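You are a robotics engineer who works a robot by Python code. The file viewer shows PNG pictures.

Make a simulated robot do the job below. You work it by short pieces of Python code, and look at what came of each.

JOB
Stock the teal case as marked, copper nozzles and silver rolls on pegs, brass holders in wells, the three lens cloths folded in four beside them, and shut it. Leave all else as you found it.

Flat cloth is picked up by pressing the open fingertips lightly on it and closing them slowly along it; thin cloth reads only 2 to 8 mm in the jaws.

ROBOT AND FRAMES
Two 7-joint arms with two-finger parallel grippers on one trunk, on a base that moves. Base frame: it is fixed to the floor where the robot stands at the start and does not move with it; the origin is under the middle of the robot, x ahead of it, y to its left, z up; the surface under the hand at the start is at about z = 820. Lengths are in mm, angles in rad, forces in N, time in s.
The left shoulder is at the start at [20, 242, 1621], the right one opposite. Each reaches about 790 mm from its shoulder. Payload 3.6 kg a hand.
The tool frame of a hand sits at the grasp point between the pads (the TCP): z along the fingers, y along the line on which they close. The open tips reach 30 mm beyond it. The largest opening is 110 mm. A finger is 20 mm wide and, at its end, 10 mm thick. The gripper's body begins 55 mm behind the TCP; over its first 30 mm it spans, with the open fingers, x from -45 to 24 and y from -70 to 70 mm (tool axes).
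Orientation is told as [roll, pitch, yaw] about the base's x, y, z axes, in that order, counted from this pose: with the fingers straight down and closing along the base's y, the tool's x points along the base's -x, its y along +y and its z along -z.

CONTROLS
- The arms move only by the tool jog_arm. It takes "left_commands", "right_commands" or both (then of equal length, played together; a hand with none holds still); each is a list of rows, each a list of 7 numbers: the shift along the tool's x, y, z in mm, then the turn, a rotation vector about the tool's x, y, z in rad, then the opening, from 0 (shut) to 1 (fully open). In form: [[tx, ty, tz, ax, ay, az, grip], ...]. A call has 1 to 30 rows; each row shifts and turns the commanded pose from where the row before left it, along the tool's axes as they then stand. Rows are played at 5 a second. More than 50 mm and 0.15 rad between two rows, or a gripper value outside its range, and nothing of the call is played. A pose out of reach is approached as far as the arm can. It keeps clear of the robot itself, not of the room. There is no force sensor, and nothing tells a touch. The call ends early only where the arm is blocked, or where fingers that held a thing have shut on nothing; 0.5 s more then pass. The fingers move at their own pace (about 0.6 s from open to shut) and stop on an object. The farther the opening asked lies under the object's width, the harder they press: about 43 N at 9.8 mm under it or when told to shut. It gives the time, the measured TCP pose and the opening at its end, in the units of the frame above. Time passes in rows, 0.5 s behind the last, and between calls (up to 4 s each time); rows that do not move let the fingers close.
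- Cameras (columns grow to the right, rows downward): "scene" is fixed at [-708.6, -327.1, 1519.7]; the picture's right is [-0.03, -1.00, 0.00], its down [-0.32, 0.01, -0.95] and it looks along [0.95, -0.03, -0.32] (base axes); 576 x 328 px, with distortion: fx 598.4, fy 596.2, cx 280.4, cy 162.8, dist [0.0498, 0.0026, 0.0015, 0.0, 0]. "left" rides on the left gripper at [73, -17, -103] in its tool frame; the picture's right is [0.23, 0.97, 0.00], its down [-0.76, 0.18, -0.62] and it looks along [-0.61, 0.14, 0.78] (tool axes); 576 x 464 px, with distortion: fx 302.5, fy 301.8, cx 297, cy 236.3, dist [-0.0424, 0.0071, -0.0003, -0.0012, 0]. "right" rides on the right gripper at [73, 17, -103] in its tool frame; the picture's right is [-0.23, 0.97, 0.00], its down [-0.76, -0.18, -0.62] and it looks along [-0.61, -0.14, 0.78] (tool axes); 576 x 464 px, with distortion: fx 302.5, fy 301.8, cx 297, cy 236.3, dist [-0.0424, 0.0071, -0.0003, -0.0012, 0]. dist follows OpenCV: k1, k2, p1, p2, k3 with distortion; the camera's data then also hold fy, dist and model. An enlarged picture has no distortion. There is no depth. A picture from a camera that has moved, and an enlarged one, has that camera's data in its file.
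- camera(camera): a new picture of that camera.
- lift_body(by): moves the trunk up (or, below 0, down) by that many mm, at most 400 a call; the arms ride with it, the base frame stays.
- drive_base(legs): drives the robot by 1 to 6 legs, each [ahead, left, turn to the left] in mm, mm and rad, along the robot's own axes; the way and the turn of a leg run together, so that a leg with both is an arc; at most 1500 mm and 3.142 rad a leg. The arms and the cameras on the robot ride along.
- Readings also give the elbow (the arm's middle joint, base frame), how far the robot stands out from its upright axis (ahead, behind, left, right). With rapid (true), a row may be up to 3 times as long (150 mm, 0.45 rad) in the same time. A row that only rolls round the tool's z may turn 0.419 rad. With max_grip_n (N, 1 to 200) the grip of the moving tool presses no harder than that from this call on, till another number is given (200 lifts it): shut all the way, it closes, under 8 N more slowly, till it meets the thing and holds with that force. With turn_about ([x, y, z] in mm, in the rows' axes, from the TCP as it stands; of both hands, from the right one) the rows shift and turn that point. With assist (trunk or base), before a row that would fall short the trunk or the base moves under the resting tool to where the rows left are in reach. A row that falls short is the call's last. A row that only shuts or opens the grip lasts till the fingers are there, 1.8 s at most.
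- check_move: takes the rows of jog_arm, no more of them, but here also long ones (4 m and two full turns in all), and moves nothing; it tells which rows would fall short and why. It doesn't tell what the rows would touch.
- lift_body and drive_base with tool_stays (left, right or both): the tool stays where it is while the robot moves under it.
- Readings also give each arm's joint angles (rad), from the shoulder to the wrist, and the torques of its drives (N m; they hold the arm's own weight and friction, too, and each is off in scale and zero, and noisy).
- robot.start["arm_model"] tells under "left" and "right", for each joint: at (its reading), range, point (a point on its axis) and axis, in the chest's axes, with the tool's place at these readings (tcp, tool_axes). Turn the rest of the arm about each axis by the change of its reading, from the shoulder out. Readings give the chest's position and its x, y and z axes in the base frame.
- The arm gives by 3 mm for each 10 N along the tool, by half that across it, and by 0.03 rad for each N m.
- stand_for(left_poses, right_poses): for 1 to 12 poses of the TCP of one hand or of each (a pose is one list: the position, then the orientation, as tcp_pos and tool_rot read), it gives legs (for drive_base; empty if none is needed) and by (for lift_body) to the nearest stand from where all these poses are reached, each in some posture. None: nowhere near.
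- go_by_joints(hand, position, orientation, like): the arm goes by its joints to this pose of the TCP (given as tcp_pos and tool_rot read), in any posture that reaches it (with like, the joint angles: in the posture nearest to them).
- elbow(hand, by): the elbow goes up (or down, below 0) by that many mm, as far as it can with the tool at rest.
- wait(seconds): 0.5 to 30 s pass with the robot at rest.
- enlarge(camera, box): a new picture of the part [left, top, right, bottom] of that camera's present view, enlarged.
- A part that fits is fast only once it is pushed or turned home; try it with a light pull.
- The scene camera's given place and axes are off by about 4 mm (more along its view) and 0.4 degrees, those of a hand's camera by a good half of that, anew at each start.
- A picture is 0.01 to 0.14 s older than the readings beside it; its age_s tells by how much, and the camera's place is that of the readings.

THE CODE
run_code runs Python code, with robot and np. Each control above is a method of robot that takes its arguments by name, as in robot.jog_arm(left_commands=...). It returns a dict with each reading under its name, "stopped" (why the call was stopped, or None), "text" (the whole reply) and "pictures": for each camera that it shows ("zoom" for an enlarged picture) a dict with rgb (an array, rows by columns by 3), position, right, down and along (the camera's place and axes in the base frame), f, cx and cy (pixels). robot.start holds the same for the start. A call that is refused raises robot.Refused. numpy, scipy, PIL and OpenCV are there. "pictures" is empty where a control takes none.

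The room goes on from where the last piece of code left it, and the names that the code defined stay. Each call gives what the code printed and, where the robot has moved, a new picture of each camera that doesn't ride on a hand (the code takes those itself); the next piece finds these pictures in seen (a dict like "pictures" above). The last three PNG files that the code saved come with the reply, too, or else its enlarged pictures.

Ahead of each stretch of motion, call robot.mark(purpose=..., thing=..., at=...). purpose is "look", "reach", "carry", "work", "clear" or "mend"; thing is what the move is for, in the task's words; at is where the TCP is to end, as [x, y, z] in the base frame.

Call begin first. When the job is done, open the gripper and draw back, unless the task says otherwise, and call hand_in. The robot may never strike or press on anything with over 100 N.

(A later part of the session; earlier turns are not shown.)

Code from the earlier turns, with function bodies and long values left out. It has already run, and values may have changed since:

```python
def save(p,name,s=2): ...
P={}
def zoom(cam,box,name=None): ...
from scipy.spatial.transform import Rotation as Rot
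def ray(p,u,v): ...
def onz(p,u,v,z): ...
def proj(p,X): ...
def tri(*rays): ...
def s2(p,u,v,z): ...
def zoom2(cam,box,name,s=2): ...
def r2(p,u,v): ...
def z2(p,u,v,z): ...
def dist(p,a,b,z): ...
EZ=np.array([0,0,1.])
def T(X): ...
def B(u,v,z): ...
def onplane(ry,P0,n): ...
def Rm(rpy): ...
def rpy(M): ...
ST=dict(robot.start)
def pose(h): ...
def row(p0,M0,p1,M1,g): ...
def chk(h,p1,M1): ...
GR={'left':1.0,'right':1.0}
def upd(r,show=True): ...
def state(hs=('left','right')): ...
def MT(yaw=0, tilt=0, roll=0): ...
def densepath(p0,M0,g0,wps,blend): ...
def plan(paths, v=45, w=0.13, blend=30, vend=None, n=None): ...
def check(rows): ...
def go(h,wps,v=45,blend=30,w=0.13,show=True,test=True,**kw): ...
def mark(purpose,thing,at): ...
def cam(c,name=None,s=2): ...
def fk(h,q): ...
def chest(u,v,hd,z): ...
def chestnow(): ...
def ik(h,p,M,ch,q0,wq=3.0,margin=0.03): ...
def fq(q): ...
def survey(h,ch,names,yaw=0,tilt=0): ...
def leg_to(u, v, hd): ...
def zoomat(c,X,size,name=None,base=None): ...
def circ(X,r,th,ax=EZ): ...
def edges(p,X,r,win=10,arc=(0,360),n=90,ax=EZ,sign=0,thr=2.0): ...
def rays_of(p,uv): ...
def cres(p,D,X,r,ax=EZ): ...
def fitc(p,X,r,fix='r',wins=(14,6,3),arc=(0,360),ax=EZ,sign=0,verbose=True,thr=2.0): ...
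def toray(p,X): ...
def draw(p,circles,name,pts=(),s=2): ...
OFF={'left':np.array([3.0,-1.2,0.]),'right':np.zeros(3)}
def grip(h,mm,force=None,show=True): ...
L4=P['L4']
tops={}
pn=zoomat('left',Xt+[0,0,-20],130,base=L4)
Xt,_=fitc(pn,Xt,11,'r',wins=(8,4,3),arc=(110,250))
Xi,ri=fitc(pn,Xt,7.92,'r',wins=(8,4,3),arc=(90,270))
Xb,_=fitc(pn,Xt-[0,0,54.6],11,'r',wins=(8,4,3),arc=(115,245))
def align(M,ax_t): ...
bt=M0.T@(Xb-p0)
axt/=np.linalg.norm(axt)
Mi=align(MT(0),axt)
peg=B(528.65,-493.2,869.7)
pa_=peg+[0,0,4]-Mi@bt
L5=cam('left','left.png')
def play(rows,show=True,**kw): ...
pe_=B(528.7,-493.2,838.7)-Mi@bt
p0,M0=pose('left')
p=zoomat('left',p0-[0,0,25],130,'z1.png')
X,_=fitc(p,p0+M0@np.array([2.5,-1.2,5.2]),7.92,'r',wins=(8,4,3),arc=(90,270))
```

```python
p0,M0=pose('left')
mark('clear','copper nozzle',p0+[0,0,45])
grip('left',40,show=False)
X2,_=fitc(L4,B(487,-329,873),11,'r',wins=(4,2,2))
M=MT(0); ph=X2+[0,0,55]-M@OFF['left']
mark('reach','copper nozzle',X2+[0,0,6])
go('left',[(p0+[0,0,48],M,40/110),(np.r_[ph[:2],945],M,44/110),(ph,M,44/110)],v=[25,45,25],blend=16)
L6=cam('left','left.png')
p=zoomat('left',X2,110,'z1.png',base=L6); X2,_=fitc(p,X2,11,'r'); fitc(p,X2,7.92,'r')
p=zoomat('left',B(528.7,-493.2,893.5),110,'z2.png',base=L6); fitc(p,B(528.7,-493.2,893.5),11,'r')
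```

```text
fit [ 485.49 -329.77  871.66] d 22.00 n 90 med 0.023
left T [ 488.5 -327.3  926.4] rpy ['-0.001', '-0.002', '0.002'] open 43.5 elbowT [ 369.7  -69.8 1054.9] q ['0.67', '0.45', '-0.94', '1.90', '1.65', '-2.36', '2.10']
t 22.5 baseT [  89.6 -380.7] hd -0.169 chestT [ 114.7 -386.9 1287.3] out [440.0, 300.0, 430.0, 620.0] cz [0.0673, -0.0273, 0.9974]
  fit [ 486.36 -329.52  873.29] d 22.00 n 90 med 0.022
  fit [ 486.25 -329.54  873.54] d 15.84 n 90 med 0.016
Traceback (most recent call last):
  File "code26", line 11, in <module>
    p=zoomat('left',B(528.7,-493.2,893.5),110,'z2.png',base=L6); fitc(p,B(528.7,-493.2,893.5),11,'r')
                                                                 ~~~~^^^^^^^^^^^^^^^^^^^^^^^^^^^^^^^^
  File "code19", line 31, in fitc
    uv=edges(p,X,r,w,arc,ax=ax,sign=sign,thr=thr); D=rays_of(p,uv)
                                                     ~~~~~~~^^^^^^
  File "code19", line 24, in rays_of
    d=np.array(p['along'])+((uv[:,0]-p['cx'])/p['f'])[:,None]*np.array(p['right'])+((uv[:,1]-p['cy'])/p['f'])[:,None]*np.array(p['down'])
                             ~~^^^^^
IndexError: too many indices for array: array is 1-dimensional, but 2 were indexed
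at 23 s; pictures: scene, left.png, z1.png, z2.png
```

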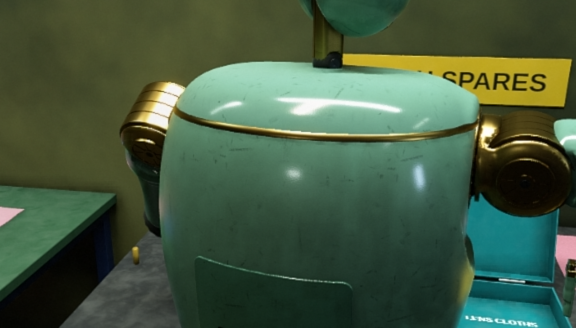

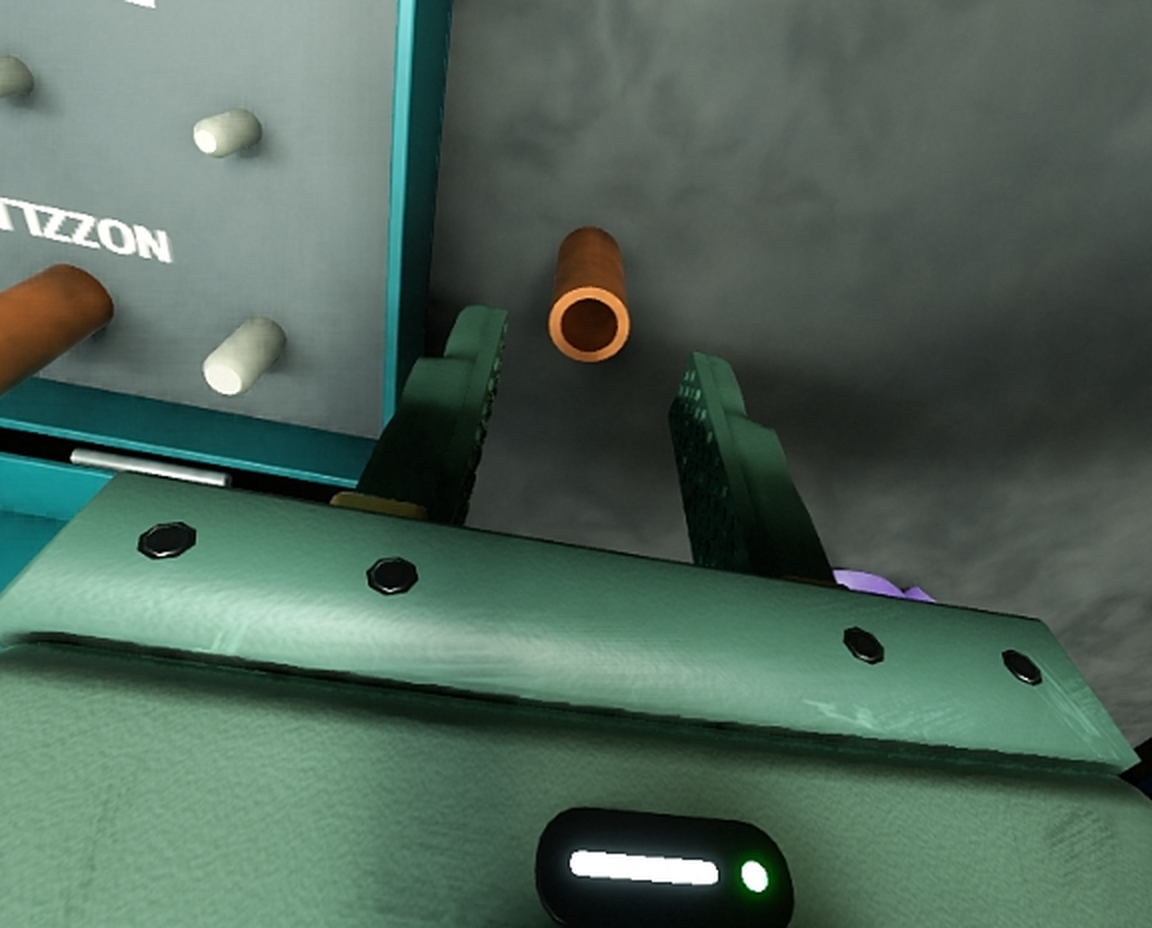

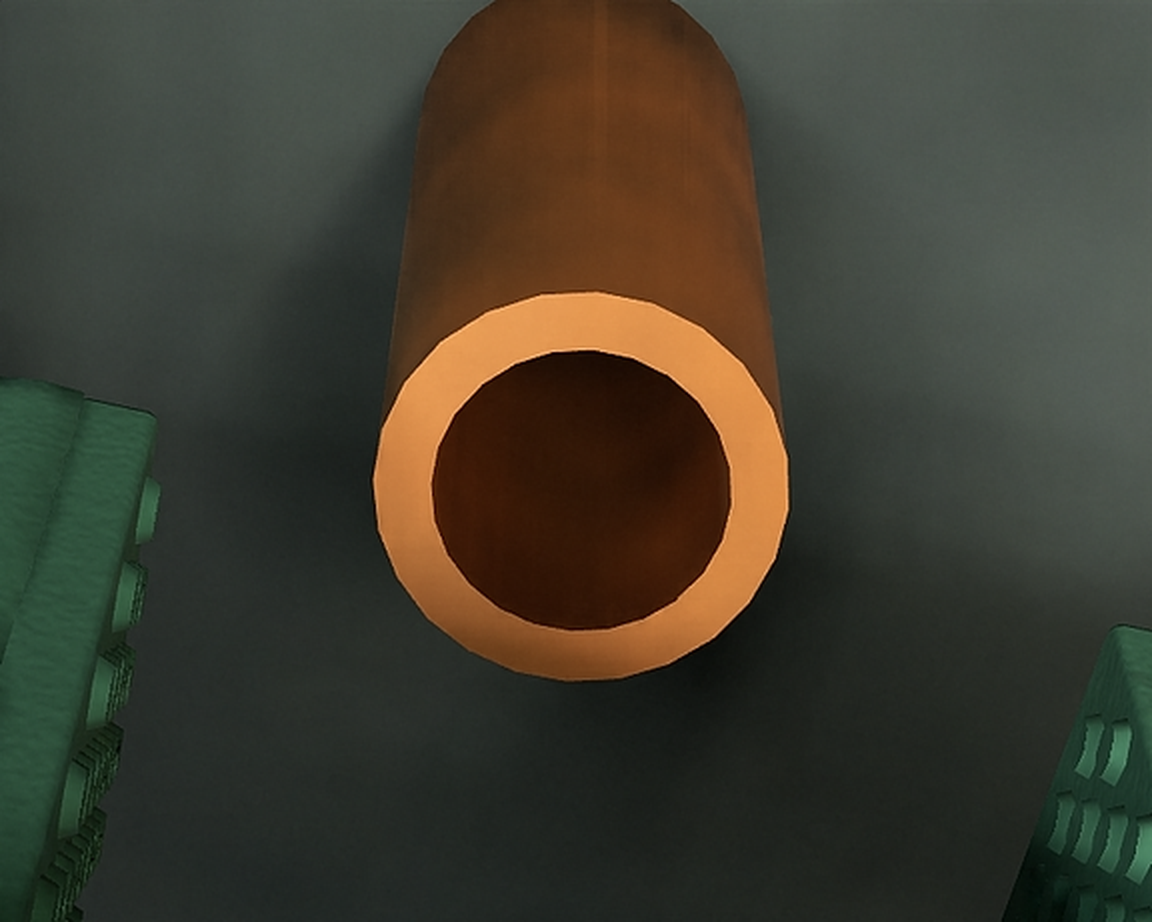

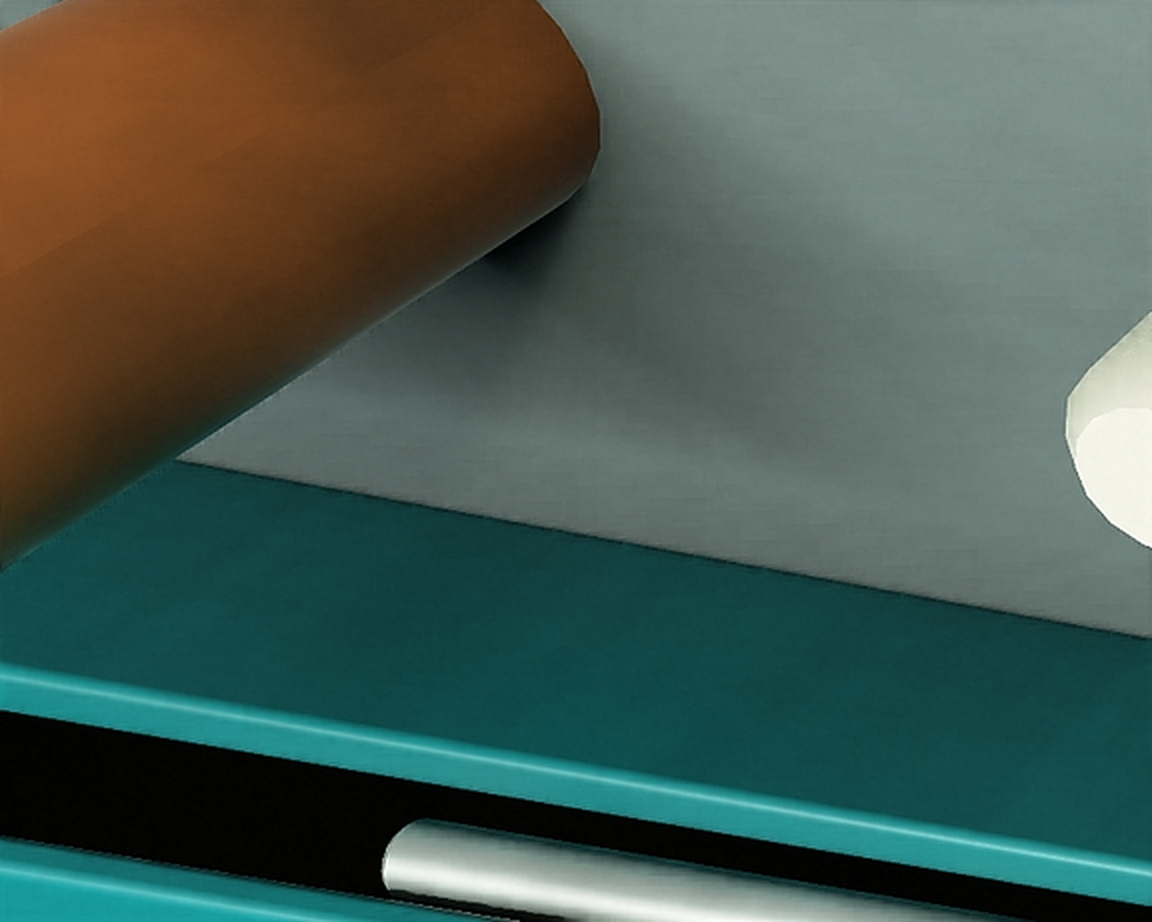

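```python
M=MT(0); pg=X2+[0,0,6]-M@OFF['left']
pt=B(528.65,-553.2,869.7)-M@np.array([2.5,-1.2,60])
wp=[(pg,M),(pg+[0,0,95],M),(pt+[0,0,45],M),(pt+[0,0,6],M),(pt-[0,0,31],M)]
print(check(plan({'left':wp})))
def trace(h,wps,**k):
    # predicted elbows along a path
    q=np.array(ST[h+'_joint angles'])
    for w in wps:
        q,e,el=ik(h,w[0],w[1],chestnow(),q); print('  ',T(w[0]),fq(q),'err %.0f'%e,el)
trace('left',wp)
```

```text
every row is in reach
   [ 489.4 -328.3  879.3] [0.59 0.42 -0.94 1.79 1.44 -2.19 1.90] err 0 [ 351.6  -75.6 1039.1]
   [ 489.4 -328.3  974.3] [0.89 0.52 -1.08 1.97 1.85 -2.34 2.24] err 0 [ 409.6  -57.1 1101.8]
   [ 531.1 -552.   974.7] [1.11 -0.21 -1.15 1.04 1.58 -2.11 1.98] err 0 [ 420.1 -285.2 1145. ]
   [ 531.1 -552.   935.7] [1.07 -0.22 -1.19 0.95 1.47 -1.97 1.86] err 0 [ 410.9 -288.8 1133.3]
   [ 531.1 -552.   898.7] [1.03 -0.25 -1.22 0.84 1.38 -1.83 1.75] err 0 [ 401.4 -295.9 1125.5]
at 23 s; pictures: scene
```

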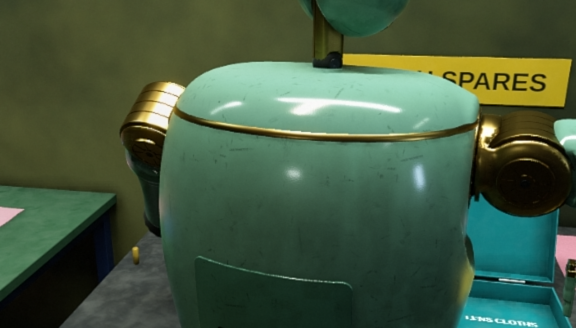

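```python
mark('reach','copper nozzle',pg)
go('left',[(pg,M,40/110)],v=20,show=False)
grip('left',0,20)
mark('carry','copper nozzle',pt-[0,0,31])
ph=pt+[0,0,46]
go('left',[(pg+[0,0,92],M),(ph,M)],v=[35,45],blend=35)
def held_nozzle(base):
    p0,M0=pose('left'); Xt=p0+M0@np.array([2.7,-1.2,5.5]); pn=zoomat('left',Xt+[0,0,-25],140,base=base)
    Xi,ri=fitc(pn,Xt,7.92,'r',wins=(10,4,3),arc=(90,270)); Xb,_=fitc(pn,Xi-[0,0,54.8],11,'r',wins=(8,4,3),arc=(115,245))
    Xb,_=fitc(pn,np.r_[Xb[:2],Xi[2]-54.9],11,'rz',wins=(4,3),arc=(115,245))
    draw(pn,[(Xi,7.92),(Xb,11)],'z2.png')
    ax=M0.T@(Xb-Xi); ax/=np.linalg.norm(ax); b=M0.T@(Xb-p0); print('held bottom',b,'axis',ax*1000); return b,ax
L7=cam('left','left.png')
bt,axt=held_nozzle(L7)
X=B(528.65,-553.2,869.7); p=zoomat('left',X,96,base=L7); X,_=fitc(p,X,5.165,'r',wins=(12,4,3),sign=-1); Xz,_=fitc(p,np.r_[X[:2],869.7],5.165,'z',wins=(8,4,3),sign=-1); draw(p,[(X,5.165)],'z1.png')
```

```text
left opening 21.4
left T [ 530.9 -551.4  976.8] rpy ['-0.002', '0.002', '0.002'] open 21.4 elbowT [ 405.1 -293.4 1129.1] q ['1.03', '-0.25', '-1.00', '1.05', '1.47', '-2.23', '1.98']
t 27.3 baseT [  89.6 -380.7] hd -0.169 chestT [ 114.6 -387.2 1287.8] out [520.0, 300.0, 310.0, 620.0] cz [0.0671, -0.0275, 0.9974]
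  fit [ 528.01 -552.78  970.66] d 15.84 n 90 med 0.020
  fit [ 528.46 -552.8   915.87] d 22.00 n 90 med 0.023
  fit [ 528.5  -552.79  915.76] d 22.00 n 90 med 0.022
held bottom [ 2.3 -1.2 61. ] axis [-11.    1.9 999.9]
  fit [ 528.16 -553.35  869.42] d 10.33 n 90 med 0.025
  fit [ 528.07 -553.37  869.7 ] d 10.32 n 90 med 0.024
at 27 s; pictures: scene, left.png, z2.png, z1.png
```

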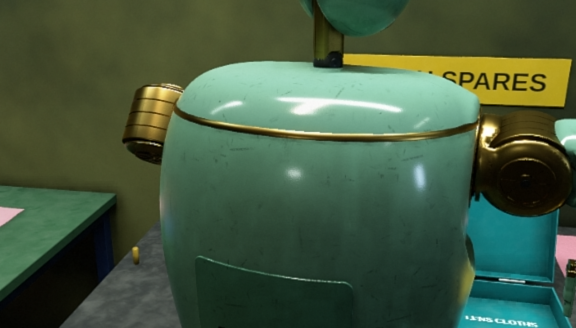

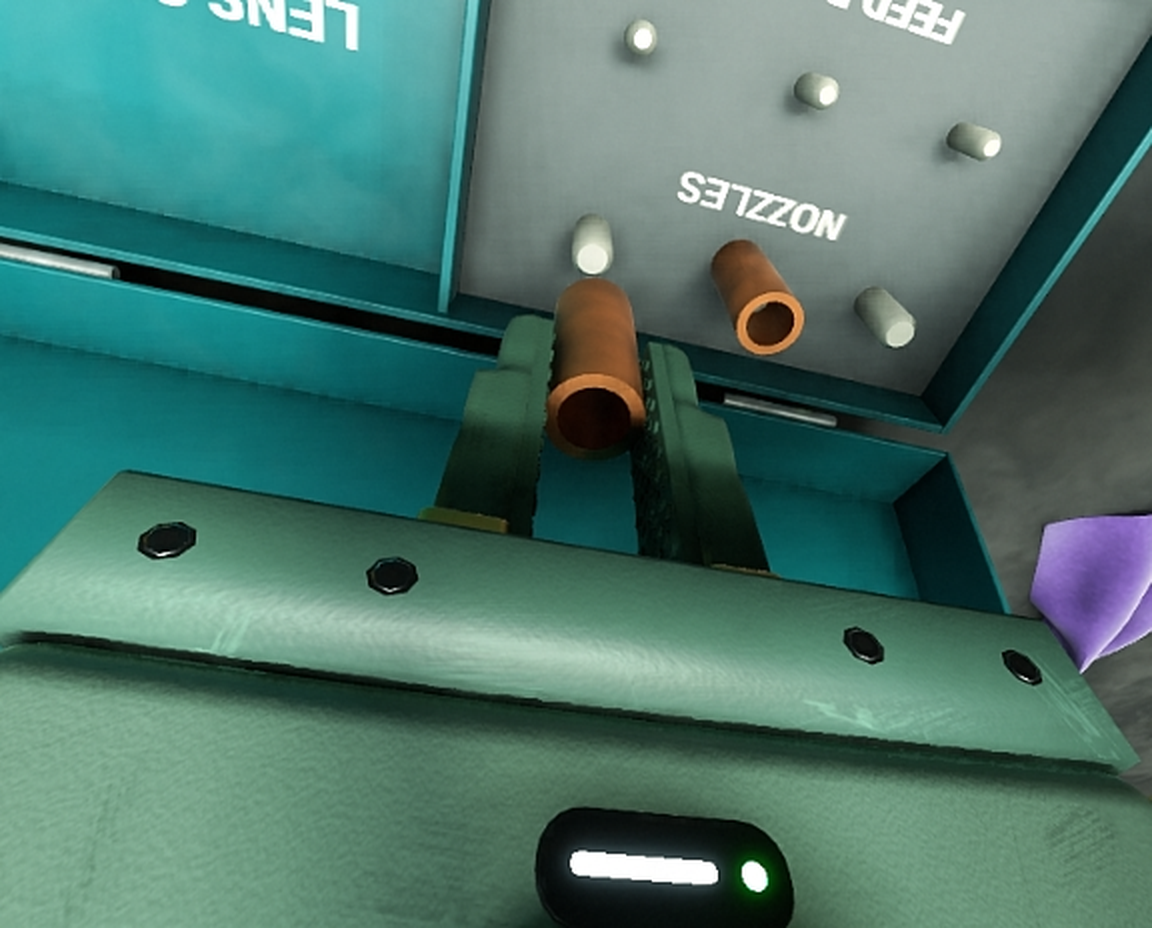

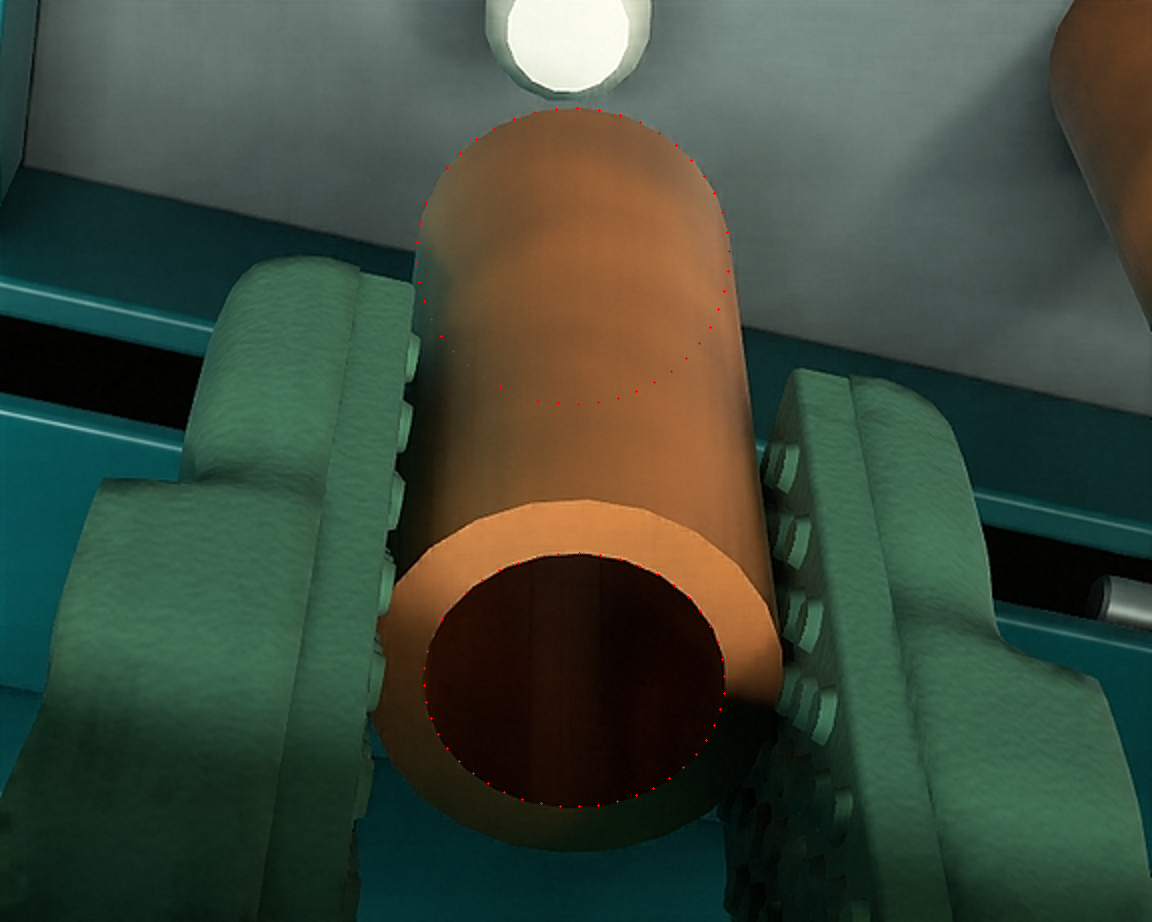

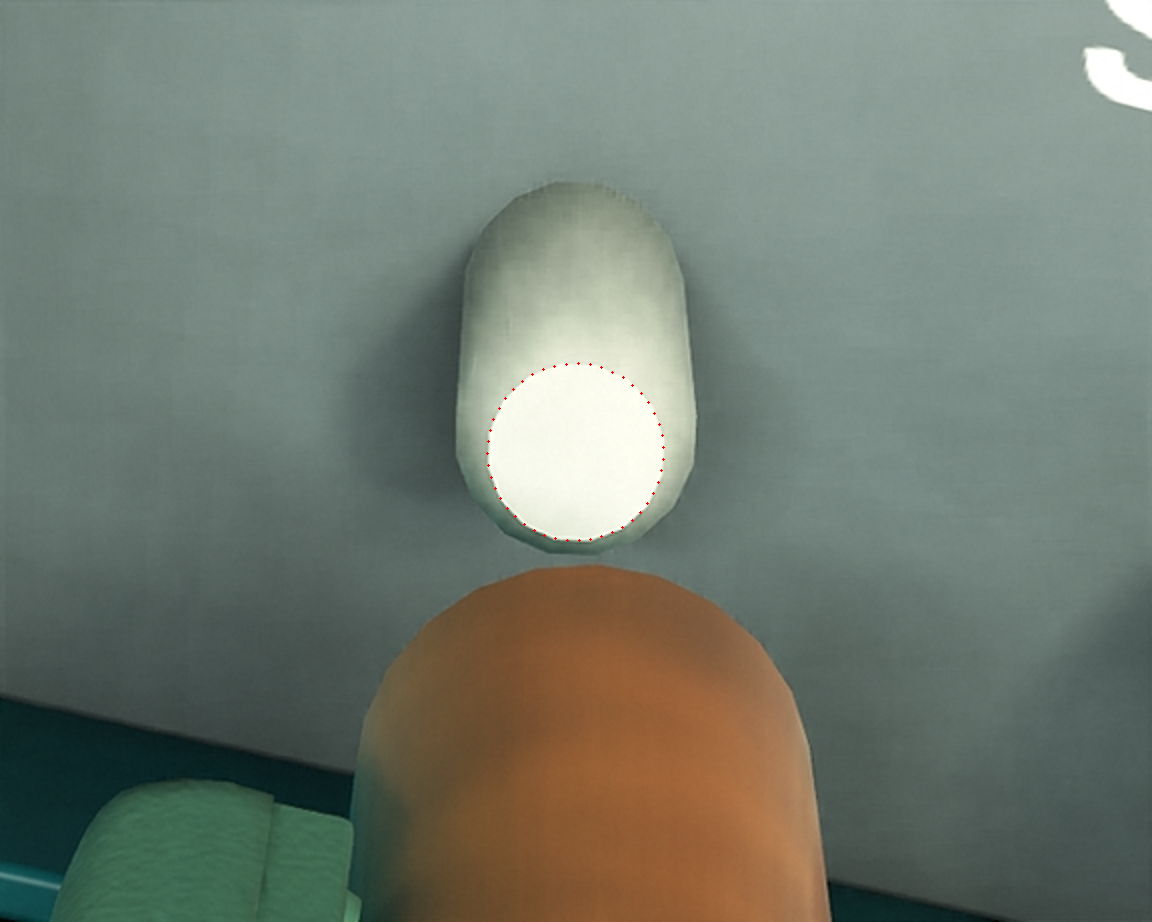

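```python
def insert(h,bt,axt,top,depth,Mref,slow=4):
    Mi=align(Mref,axt); pe=top-Mi@bt
    go(h,[(pe+[0,0,7],Mi),(pe-[0,0,4],Mi),(pe-[0,0,depth],Mi)],v=[18,slow,9],blend=2)
    p0,M0=pose(h); print('part bottom',T(p0+M0@bt),'aim',T(top-[0,0,depth]))
insert('left',bt,axt,B(528.3,-553.3,869.6),31,MT(0))
p0,M0=pose('left')
p=zoomat('left',p0-[0,0,25],150,'z1.png'); X,_=fitc(p,p0+M0@np.array([2.8,-1.2,6]),7.92,'r',wins=(8,4,3),arc=(90,270)); print(M0.T@(X-p0))
```

```text
left T [ 531.8 -552.2  899.3] rpy ['0.000', '0.014', '0.000'] open 21.4 elbowT [ 389.6 -301.9 1115.9] q ['0.97', '-0.29', '-1.06', '0.83', '1.26', '-1.91', '1.72']
t 29.5 baseT [  89.6 -380.7] hd -0.169 chestT [ 114.6 -387.2 1287.8] out [520.0, 300.0, 310.0, 620.0] cz [0.067, -0.0275, 0.9974]
part bottom [ 528.6 -553.4  838.3] aim [ 528.3 -553.3  838.6]
  fit [ 528.77 -553.34  893.55] d 15.84 n 89 med 0.017
[ 3.  -1.2  5.8]
at 29 s; pictures: scene, z1.png
```

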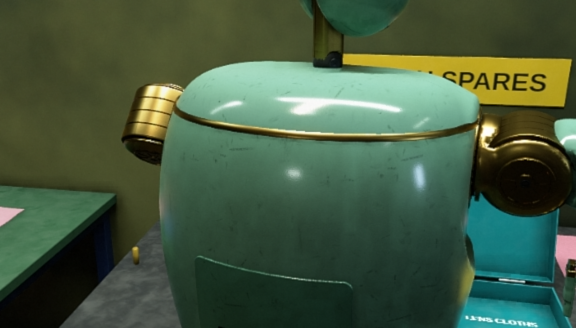

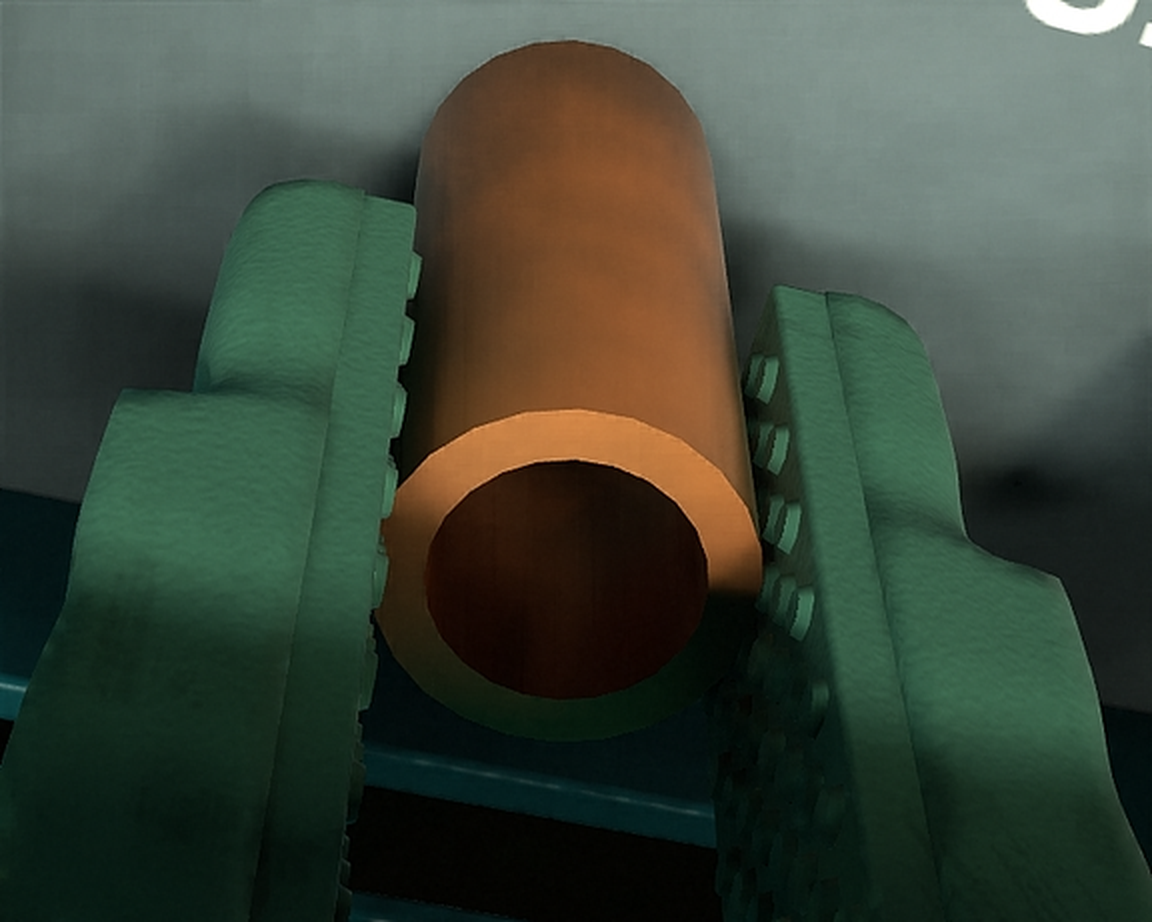

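```python
p0,M0=pose('left')
mark('clear','copper nozzle',p0+[0,0,55])
grip('left',40,show=False)
mark('reach','copper nozzle',B(838,-260,880))
go('left',[(p0+[0,0,60],MT(0),40/110),(B(520,-330,990),MT(0.1),44/110),(B(640,10,1010),MT(0.365),44/110)],v=[28,48,48],blend=60)
P['L8']=cam('left','left.png')
```

```text
left T [ 638.9   11.5 1008.8] rpy ['-0.002', '-0.002', '0.361'] open 43.2 elbowT [ 358.1   61.8 1149.1] q ['0.75', '0.92', '-0.42', '1.39', '1.82', '-2.26', '1.44']
t 33.8 baseT [  89.6 -380.7] hd -0.169 chestT [ 114.8 -386.9 1287.1] out [540.0, 300.0, 560.0, 620.0] cz [0.0675, -0.0274, 0.9973]
at 34 s; pictures: scene, left.png
```

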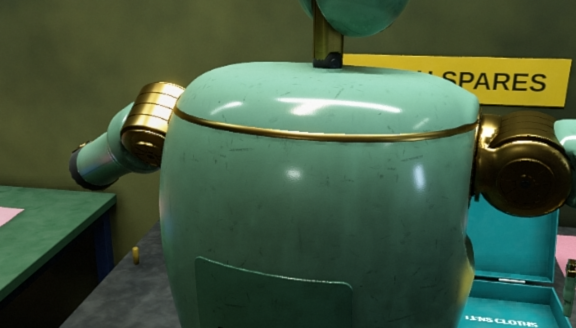

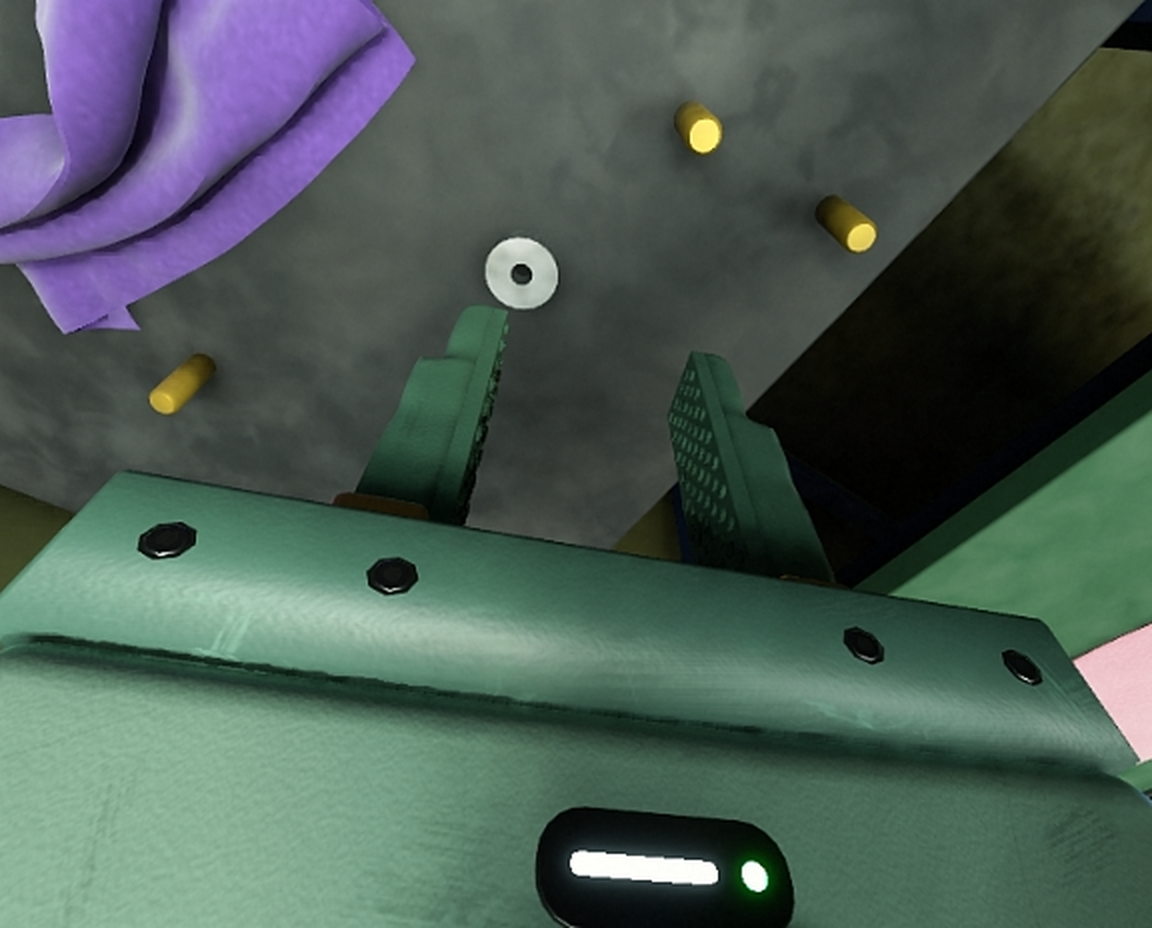

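```python
L8=P['L8']; PT={}
for k,uv,z,r0 in [('H2',(704,135),860,6),('H1',(860,237),860,6),('H3',(163,401),860,6),('R1',(521,273),830.5,17)]:
    X=z2(L8,*uv,z); p=zoomat('left',X,96,base=L8); print(k); X,r=fitc(p,X,r0,'z',wins=(10,4,3),sign=-1); PT[k]=X
    if k=='R1': fitc(p,X,17,'r'); fitc(p,X,5.1,'z',sign=1)
    if k in('H1','R1'): draw(p,[(X,r)],'z_%s.png'%k)
PU1=zoom2('left',[0,0,220,177],'z3.png')
lg=leg_to(150,-260,-0.785); print(lg)
r=upd(robot.drive_base(legs=[lg]))
P['L9']=cam('left','left.png')
```

```text
H2
  fit [587.64  25.46 860.  ] d 11.04 n 90 med 0.018
H1
  fit [580.02 102.81 860.  ] d 11.03 n 90 med 0.014
H3
  fit [ 825.79 -121.06  860.  ] d 11.64 n 74 med 0.080
R1
  fit [682.44  -1.42 830.5 ] d 34.08 n 90 med 0.038
  fit [682.19  -1.49 831.16] d 34.00 n 90 med 0.037
  fit [682.44  -1.42 830.5 ] d 10.28 n 90 med 0.014
[-1.7730899740165, 137.16787732480088, -0.6160000000000001]
left T [ 824.5 -257.5 1008.6] rpy ['-0.002', '-0.002', '-0.250'] open 43.2 elbowT [ 623.7  -54.3 1148.3] q ['0.75', '0.92', '-0.42', '1.39', '1.82', '-2.26', '1.44']
right T [  69.6 -761.6  986.9] rpy ['-0.005', '-0.002', '-0.773'] open 109.9 elbowT [-191.7 -707.2 1291.1] q ['0.20', '1.63', '-0.57', '2.23', '1.73', '-1.41', '1.08']
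t 36.2 baseT [ 145.3 -264.8] hd -0.776 chestT [ 167.1 -282.4 1287.1] out [540.0, 320.0, 560.0, 620.0] cz [0.0396, -0.0611, 0.9973]
at 36 s; pictures: scene, z_R1.png, z3.png, left.png
```

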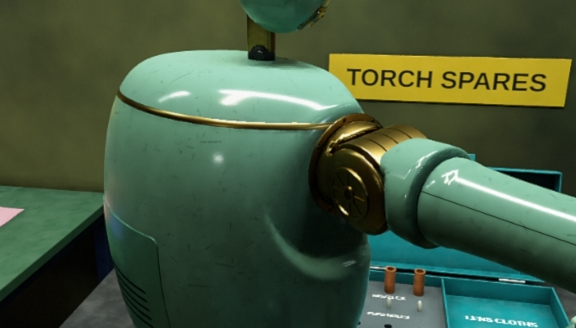

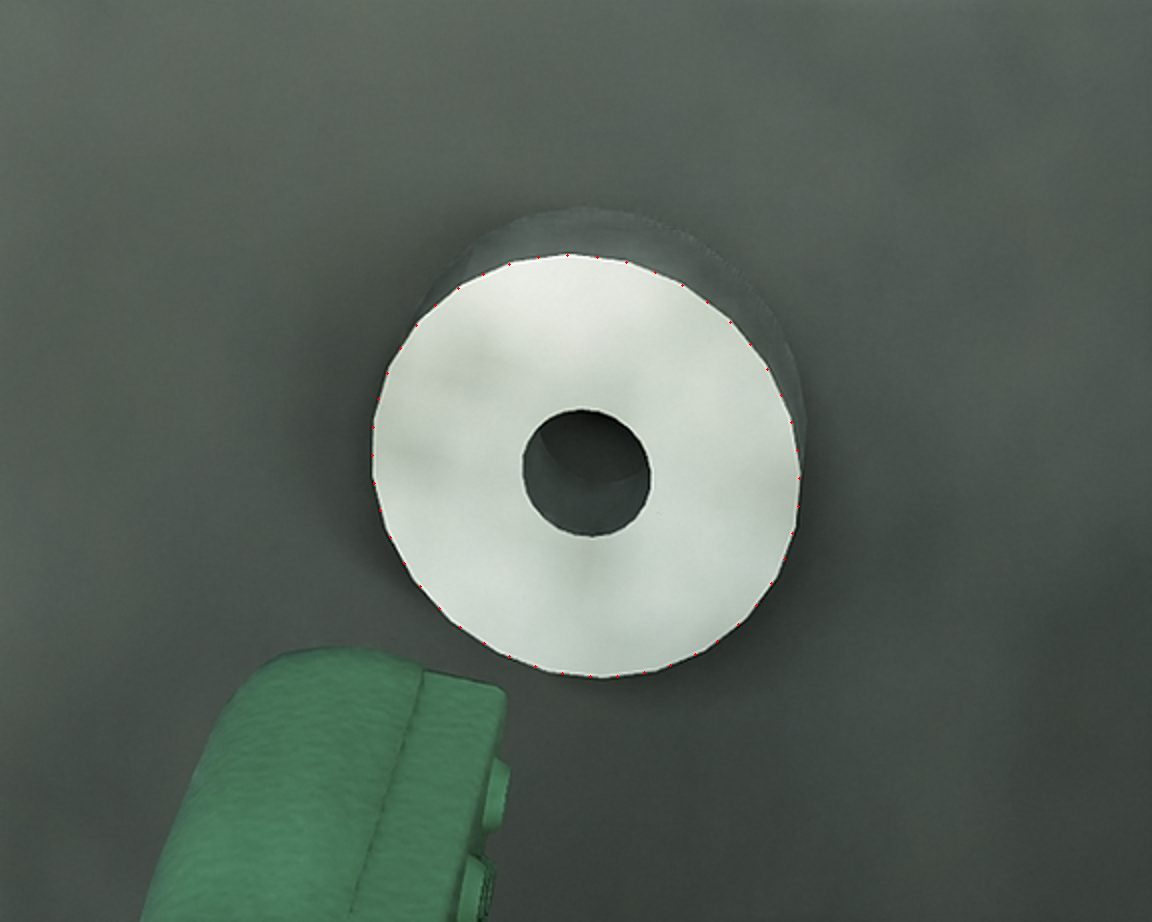

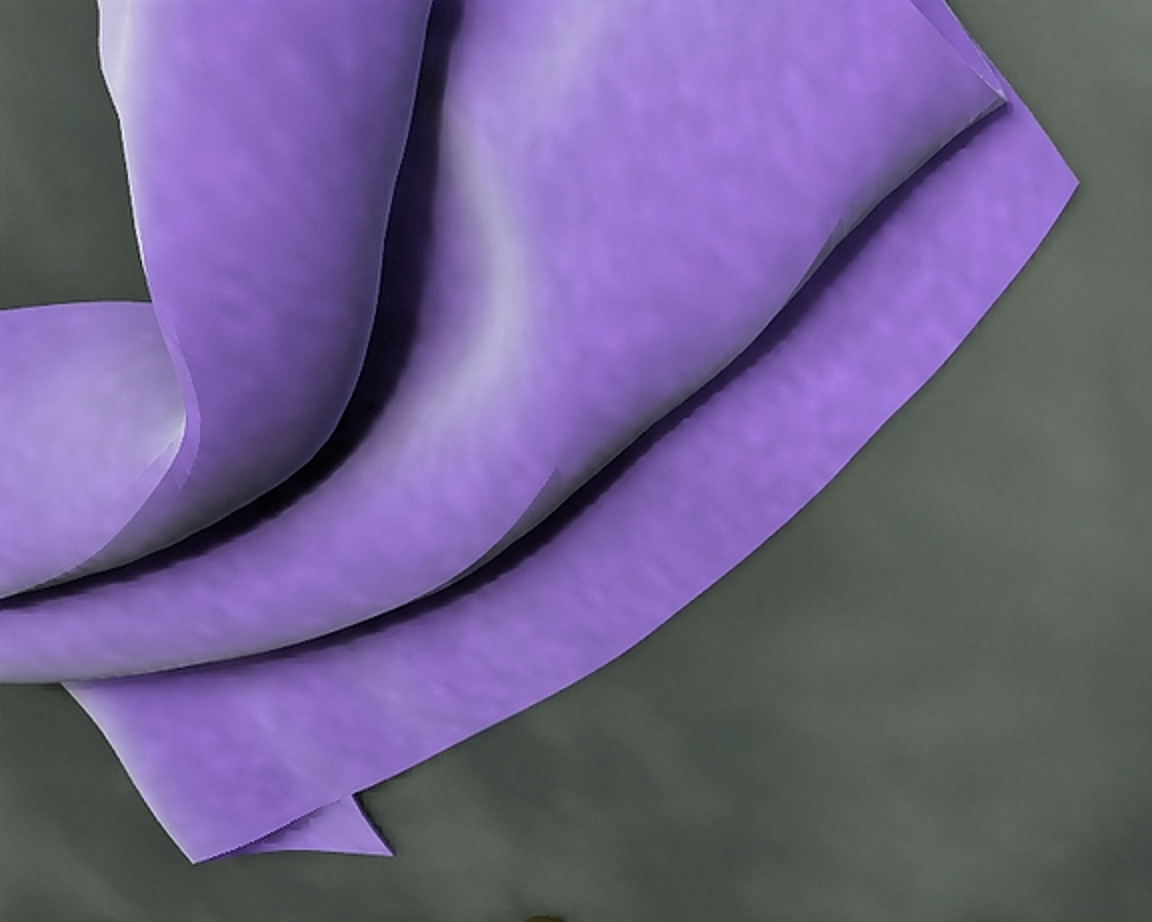

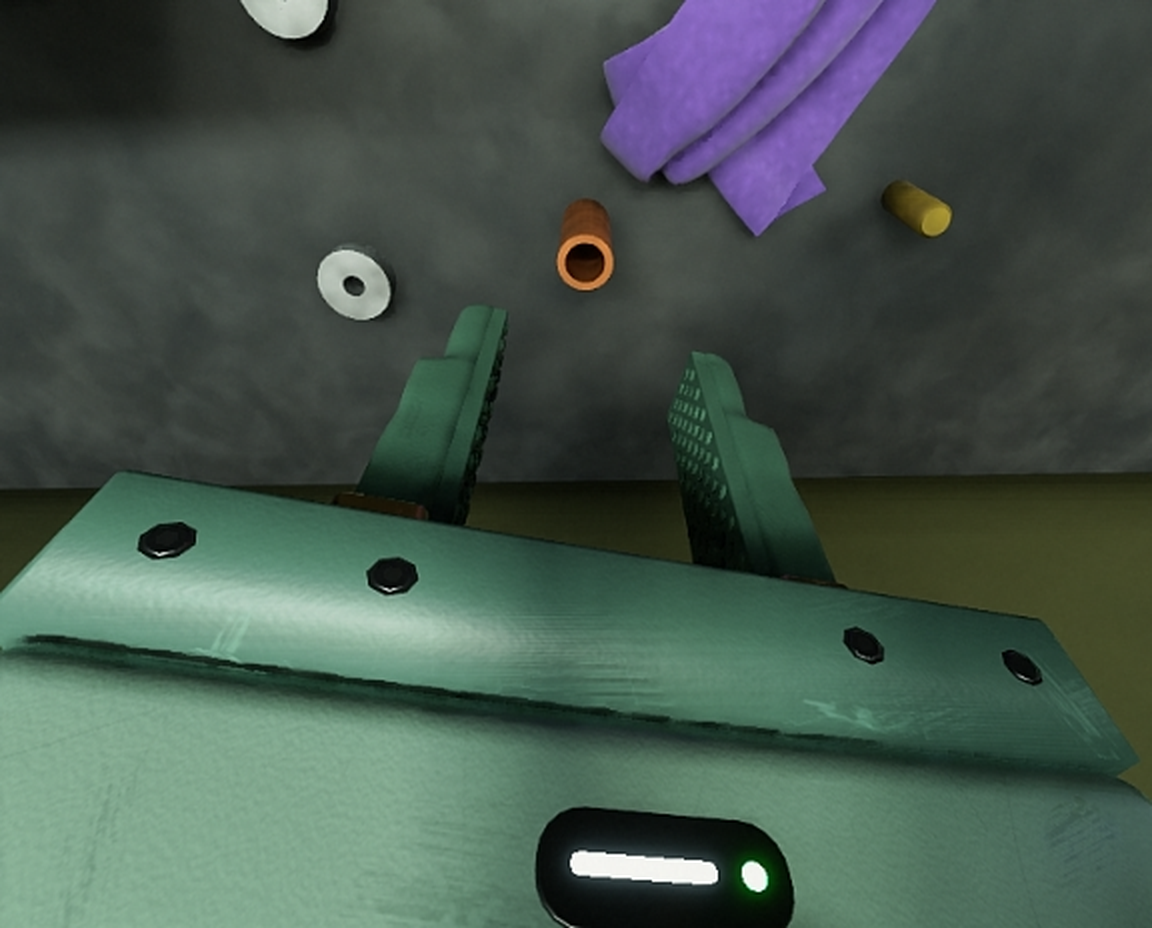

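```python
L9=P['L9']
for k,uv,z,r0,fx in [('N3',(585,262),873,11,'r'),('R3',(354,285),831,17,'r'),('H3',(936,220),860,5.52,'z')]:
    X=z2(L9,*uv,z); p=zoomat('left',X,96,base=L9); print(k); X,r=fitc(p,X,r0,fx,wins=(10,4,3),sign=-1); PT[k]=X
PT['R2']=z2(L9,285,-2,831); print(T(PT['R2']))
PU2=zoom2('left',[280,0,480,161],'z3.png')
r=upd(robot.lift_body(by=-50))
L10=cam('left','left.png')
p=zoomat('left',PT['N3'],96,base=L10); PT['N3'],_=fitc(p,PT['N3'],11,'r')
p=zoomat('left',PT['R3'],110,base=L10); PT['R3'],_=fitc(p,PT['R3'],17,'r')
M=MT(-0.25); pg=PT['N3']+[0,0,6]-M@OFF['left']
pt=B(528.65,-433.2,869.7)-MT(0)@np.array([2.5,-1.2,60])
wp=[(pg,M),(pg+[0,0,70],M),(B(620,-270,975),MT(-0.1)),(B(520,-330,976),MT(0)),(pt+[0,0,46],MT(0)),(pt-[0,0,31],MT(0))]
print(check(plan({'left':wp}))); trace('left',wp)
```

```text
N3
  fit [ 832.86 -261.49  873.46] d 22.00 n 90 med 0.024
R3
  fit [ 855.57 -372.57  832.47] d 34.00 n 90 med 0.036
H3
  fit [ 822.34 -119.52  860.  ] d 11.01 n 89 med 0.020
[ 744.9 -370.8  831. ]
left T [ 824.1 -256.6  959.2] rpy ['-0.002', '-0.003', '-0.251'] open 43.2 elbowT [ 642.   -30.8 1146. ] q ['0.95', '1.11', '-0.81', '1.45', '1.91', '-1.96', '1.38']
right T [  69.3 -760.9  937. ] rpy ['-0.005', '-0.004', '-0.772'] open 109.9 elbowT [-178.1 -717.5 1271. ] q ['0.05', '1.73', '-0.46', '2.27', '1.69', '-1.26', '1.07']
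t 37.4 baseT [ 145.1 -265. ] hd -0.776 chestT [ 175.2 -290.5 1237.7] out [540.0, 320.0, 580.0, 620.0] cz [0.0574, -0.0886, 0.9944]
  fit [ 832.18 -261.54  873.52] d 22.00 n 90 med 0.024
  fit [ 854.64 -372.73  832.29] d 34.00 n 90 med 0.033
every row is in reach
   [ 835.4 -261.1  879.5] [0.86 0.99 -0.83 1.25 1.72 -1.76 1.19] err 0 [ 636.5  -55.1 1112.2]
   [ 835.4 -261.1  949.5] [0.97 1.07 -0.84 1.36 1.88 -1.95 1.33] err 0 [ 644.5  -43.5 1141.6]
   [ 620. -270.  975.] [0.89 1.31 -0.97 2.28 1.93 -1.90 2.20] err 0 [ 626.6   19.3 1174.2]
   [ 520. -330.  976.] [1.09 0.99 -1.22 2.43 1.97 -2.11 2.86] err 0 [ 650.5  -73.1 1136.9]
   [ 531.1 -432.   975.7] [1.20 0.69 -1.26 2.09 2.01 -2.17 2.85] err 0 [ 649.7 -170.9 1125.5]
   [ 531.1 -432.   898.7] [1.00 0.66 -1.26 1.99 1.73 -2.03 2.68] err 0 [ 628.7 -159.7 1078.8]
at 37 s; pictures: scene, z3.png, left.png
```

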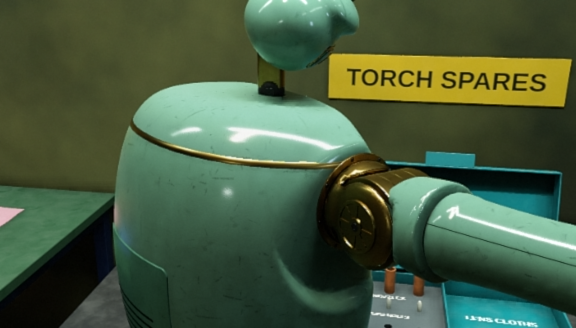

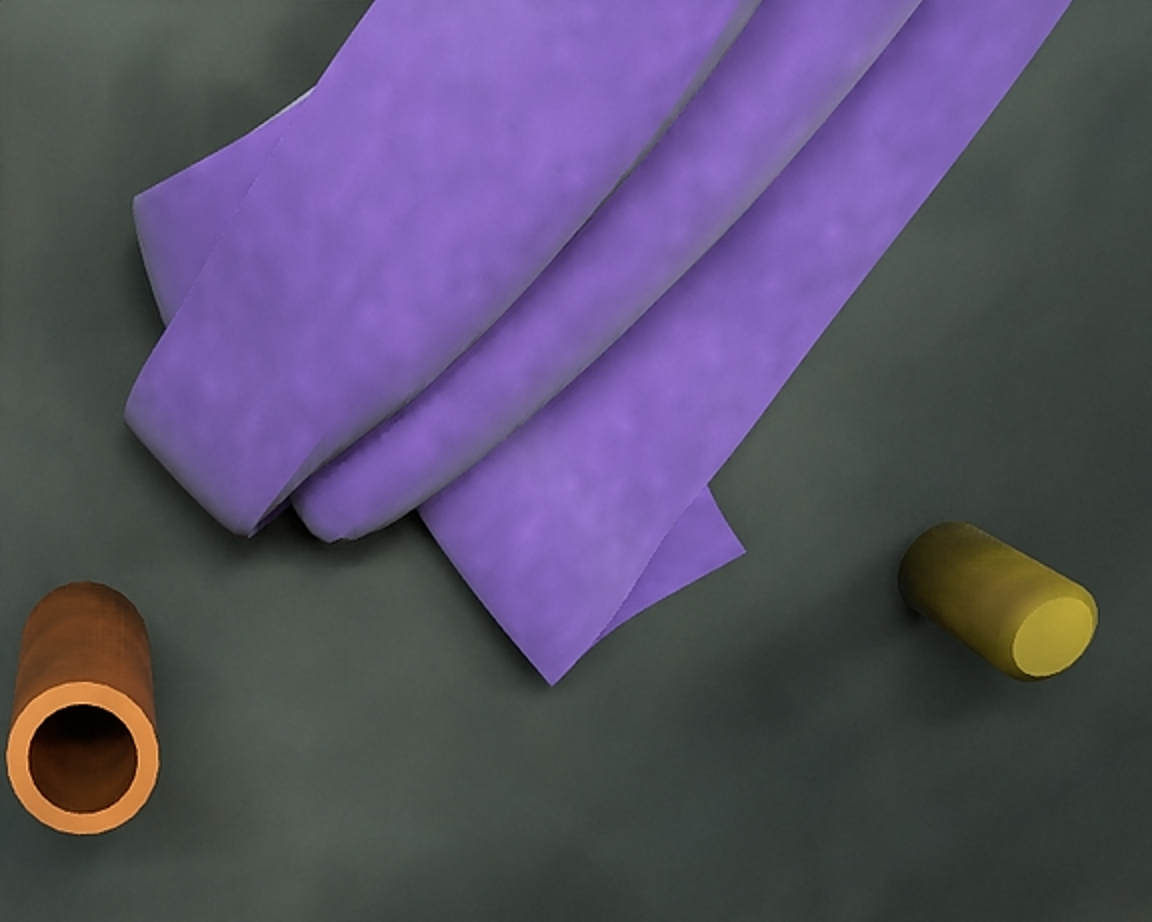

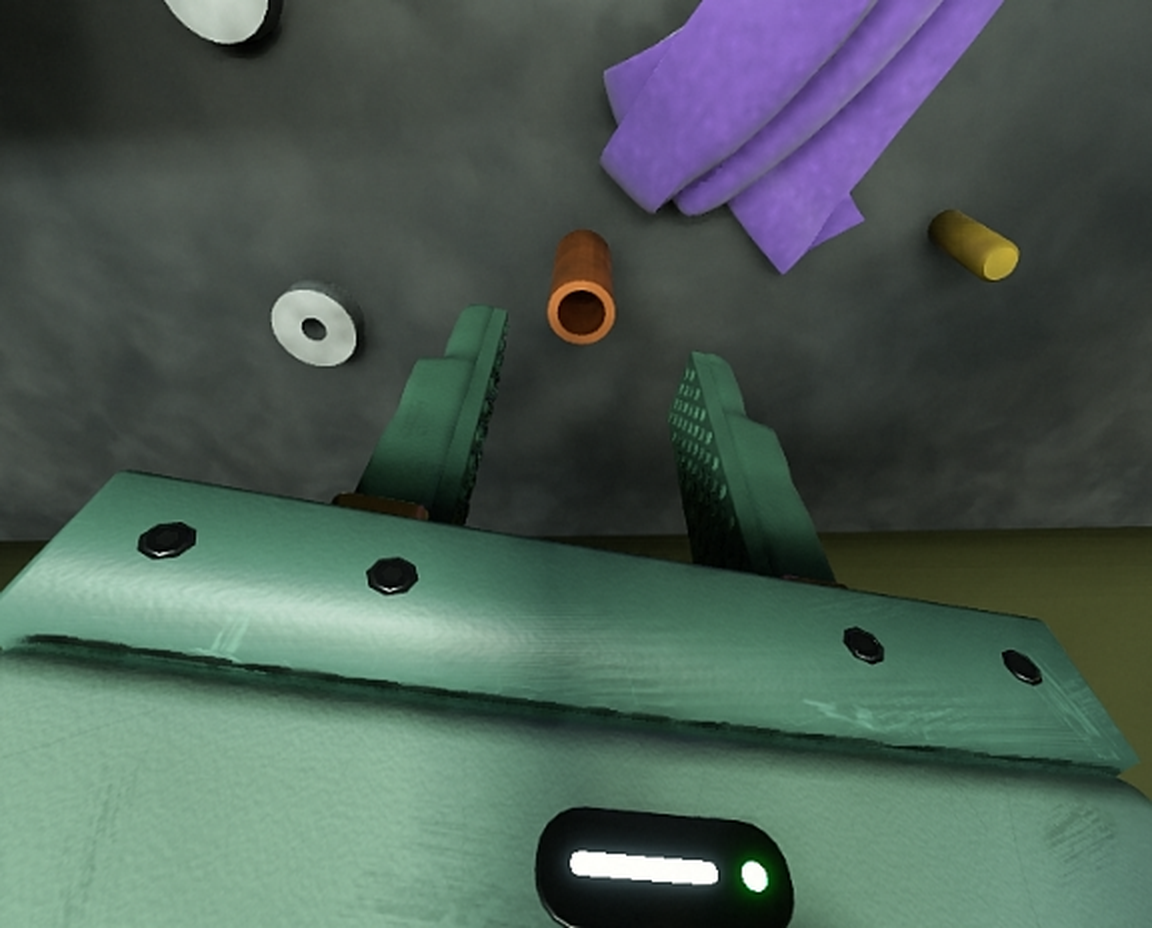

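```python
mark('reach','copper nozzle',pg)
go('left',[(pg+[0,0,35],M,44/110),(pg,M,40/110)],v=[30,20],show=False,blend=10)
grip('left',0,20)
mark('carry','copper nozzle',pt-[0,0,31])
go('left',[(pg+[0,0,85],M),(B(590,-250,976),MT(-0.12)),(B(505,-335,976),MT(-0.03)),(pt+[0,0,46],MT(0))],v=[35,48,45,35],blend=45)
L7=cam('left','left.png')
bt,axt=held_nozzle(L7)
X=B(528.65,-433.2,869.7); p=zoomat('left',X,96,base=L7); X,_=fitc(p,X,5.165,'r',wins=(20,6,3),sign=-1); draw(p,[(X,5.165)],'z1.png')
```

```text
left opening 21.4
left T [ 531.3 -433.   974.4] rpy ['-0.002', '-0.004', '-0.002'] open 21.4 elbowT [ 644.4 -171.7 1111.9] q ['1.15', '0.67', '-1.20', '2.09', '2.02', '-2.24', '2.88']
t 43.5 baseT [ 145.1 -265. ] hd -0.776 chestT [ 175.3 -291.2 1237. ] out [450.0, 320.0, 480.0, 620.0] cz [0.0578, -0.0894, 0.9943]
  fit [ 528.55 -433.99  969.31] d 15.84 n 90 med 0.018
  fit [ 529.32 -434.11  914.24] d 22.00 n 90 med 0.021
  fit [ 529.26 -434.12  914.41] d 22.00 n 90 med 0.022
held bottom [ 2.3 -1.  60. ] axis [  -9.    -0.3 1000. ]
  fit [ 528.42 -434.83  869.73] d 10.33 n 90 med 0.023
at 43 s; pictures: scene, left.png, z2.png, z1.png
```

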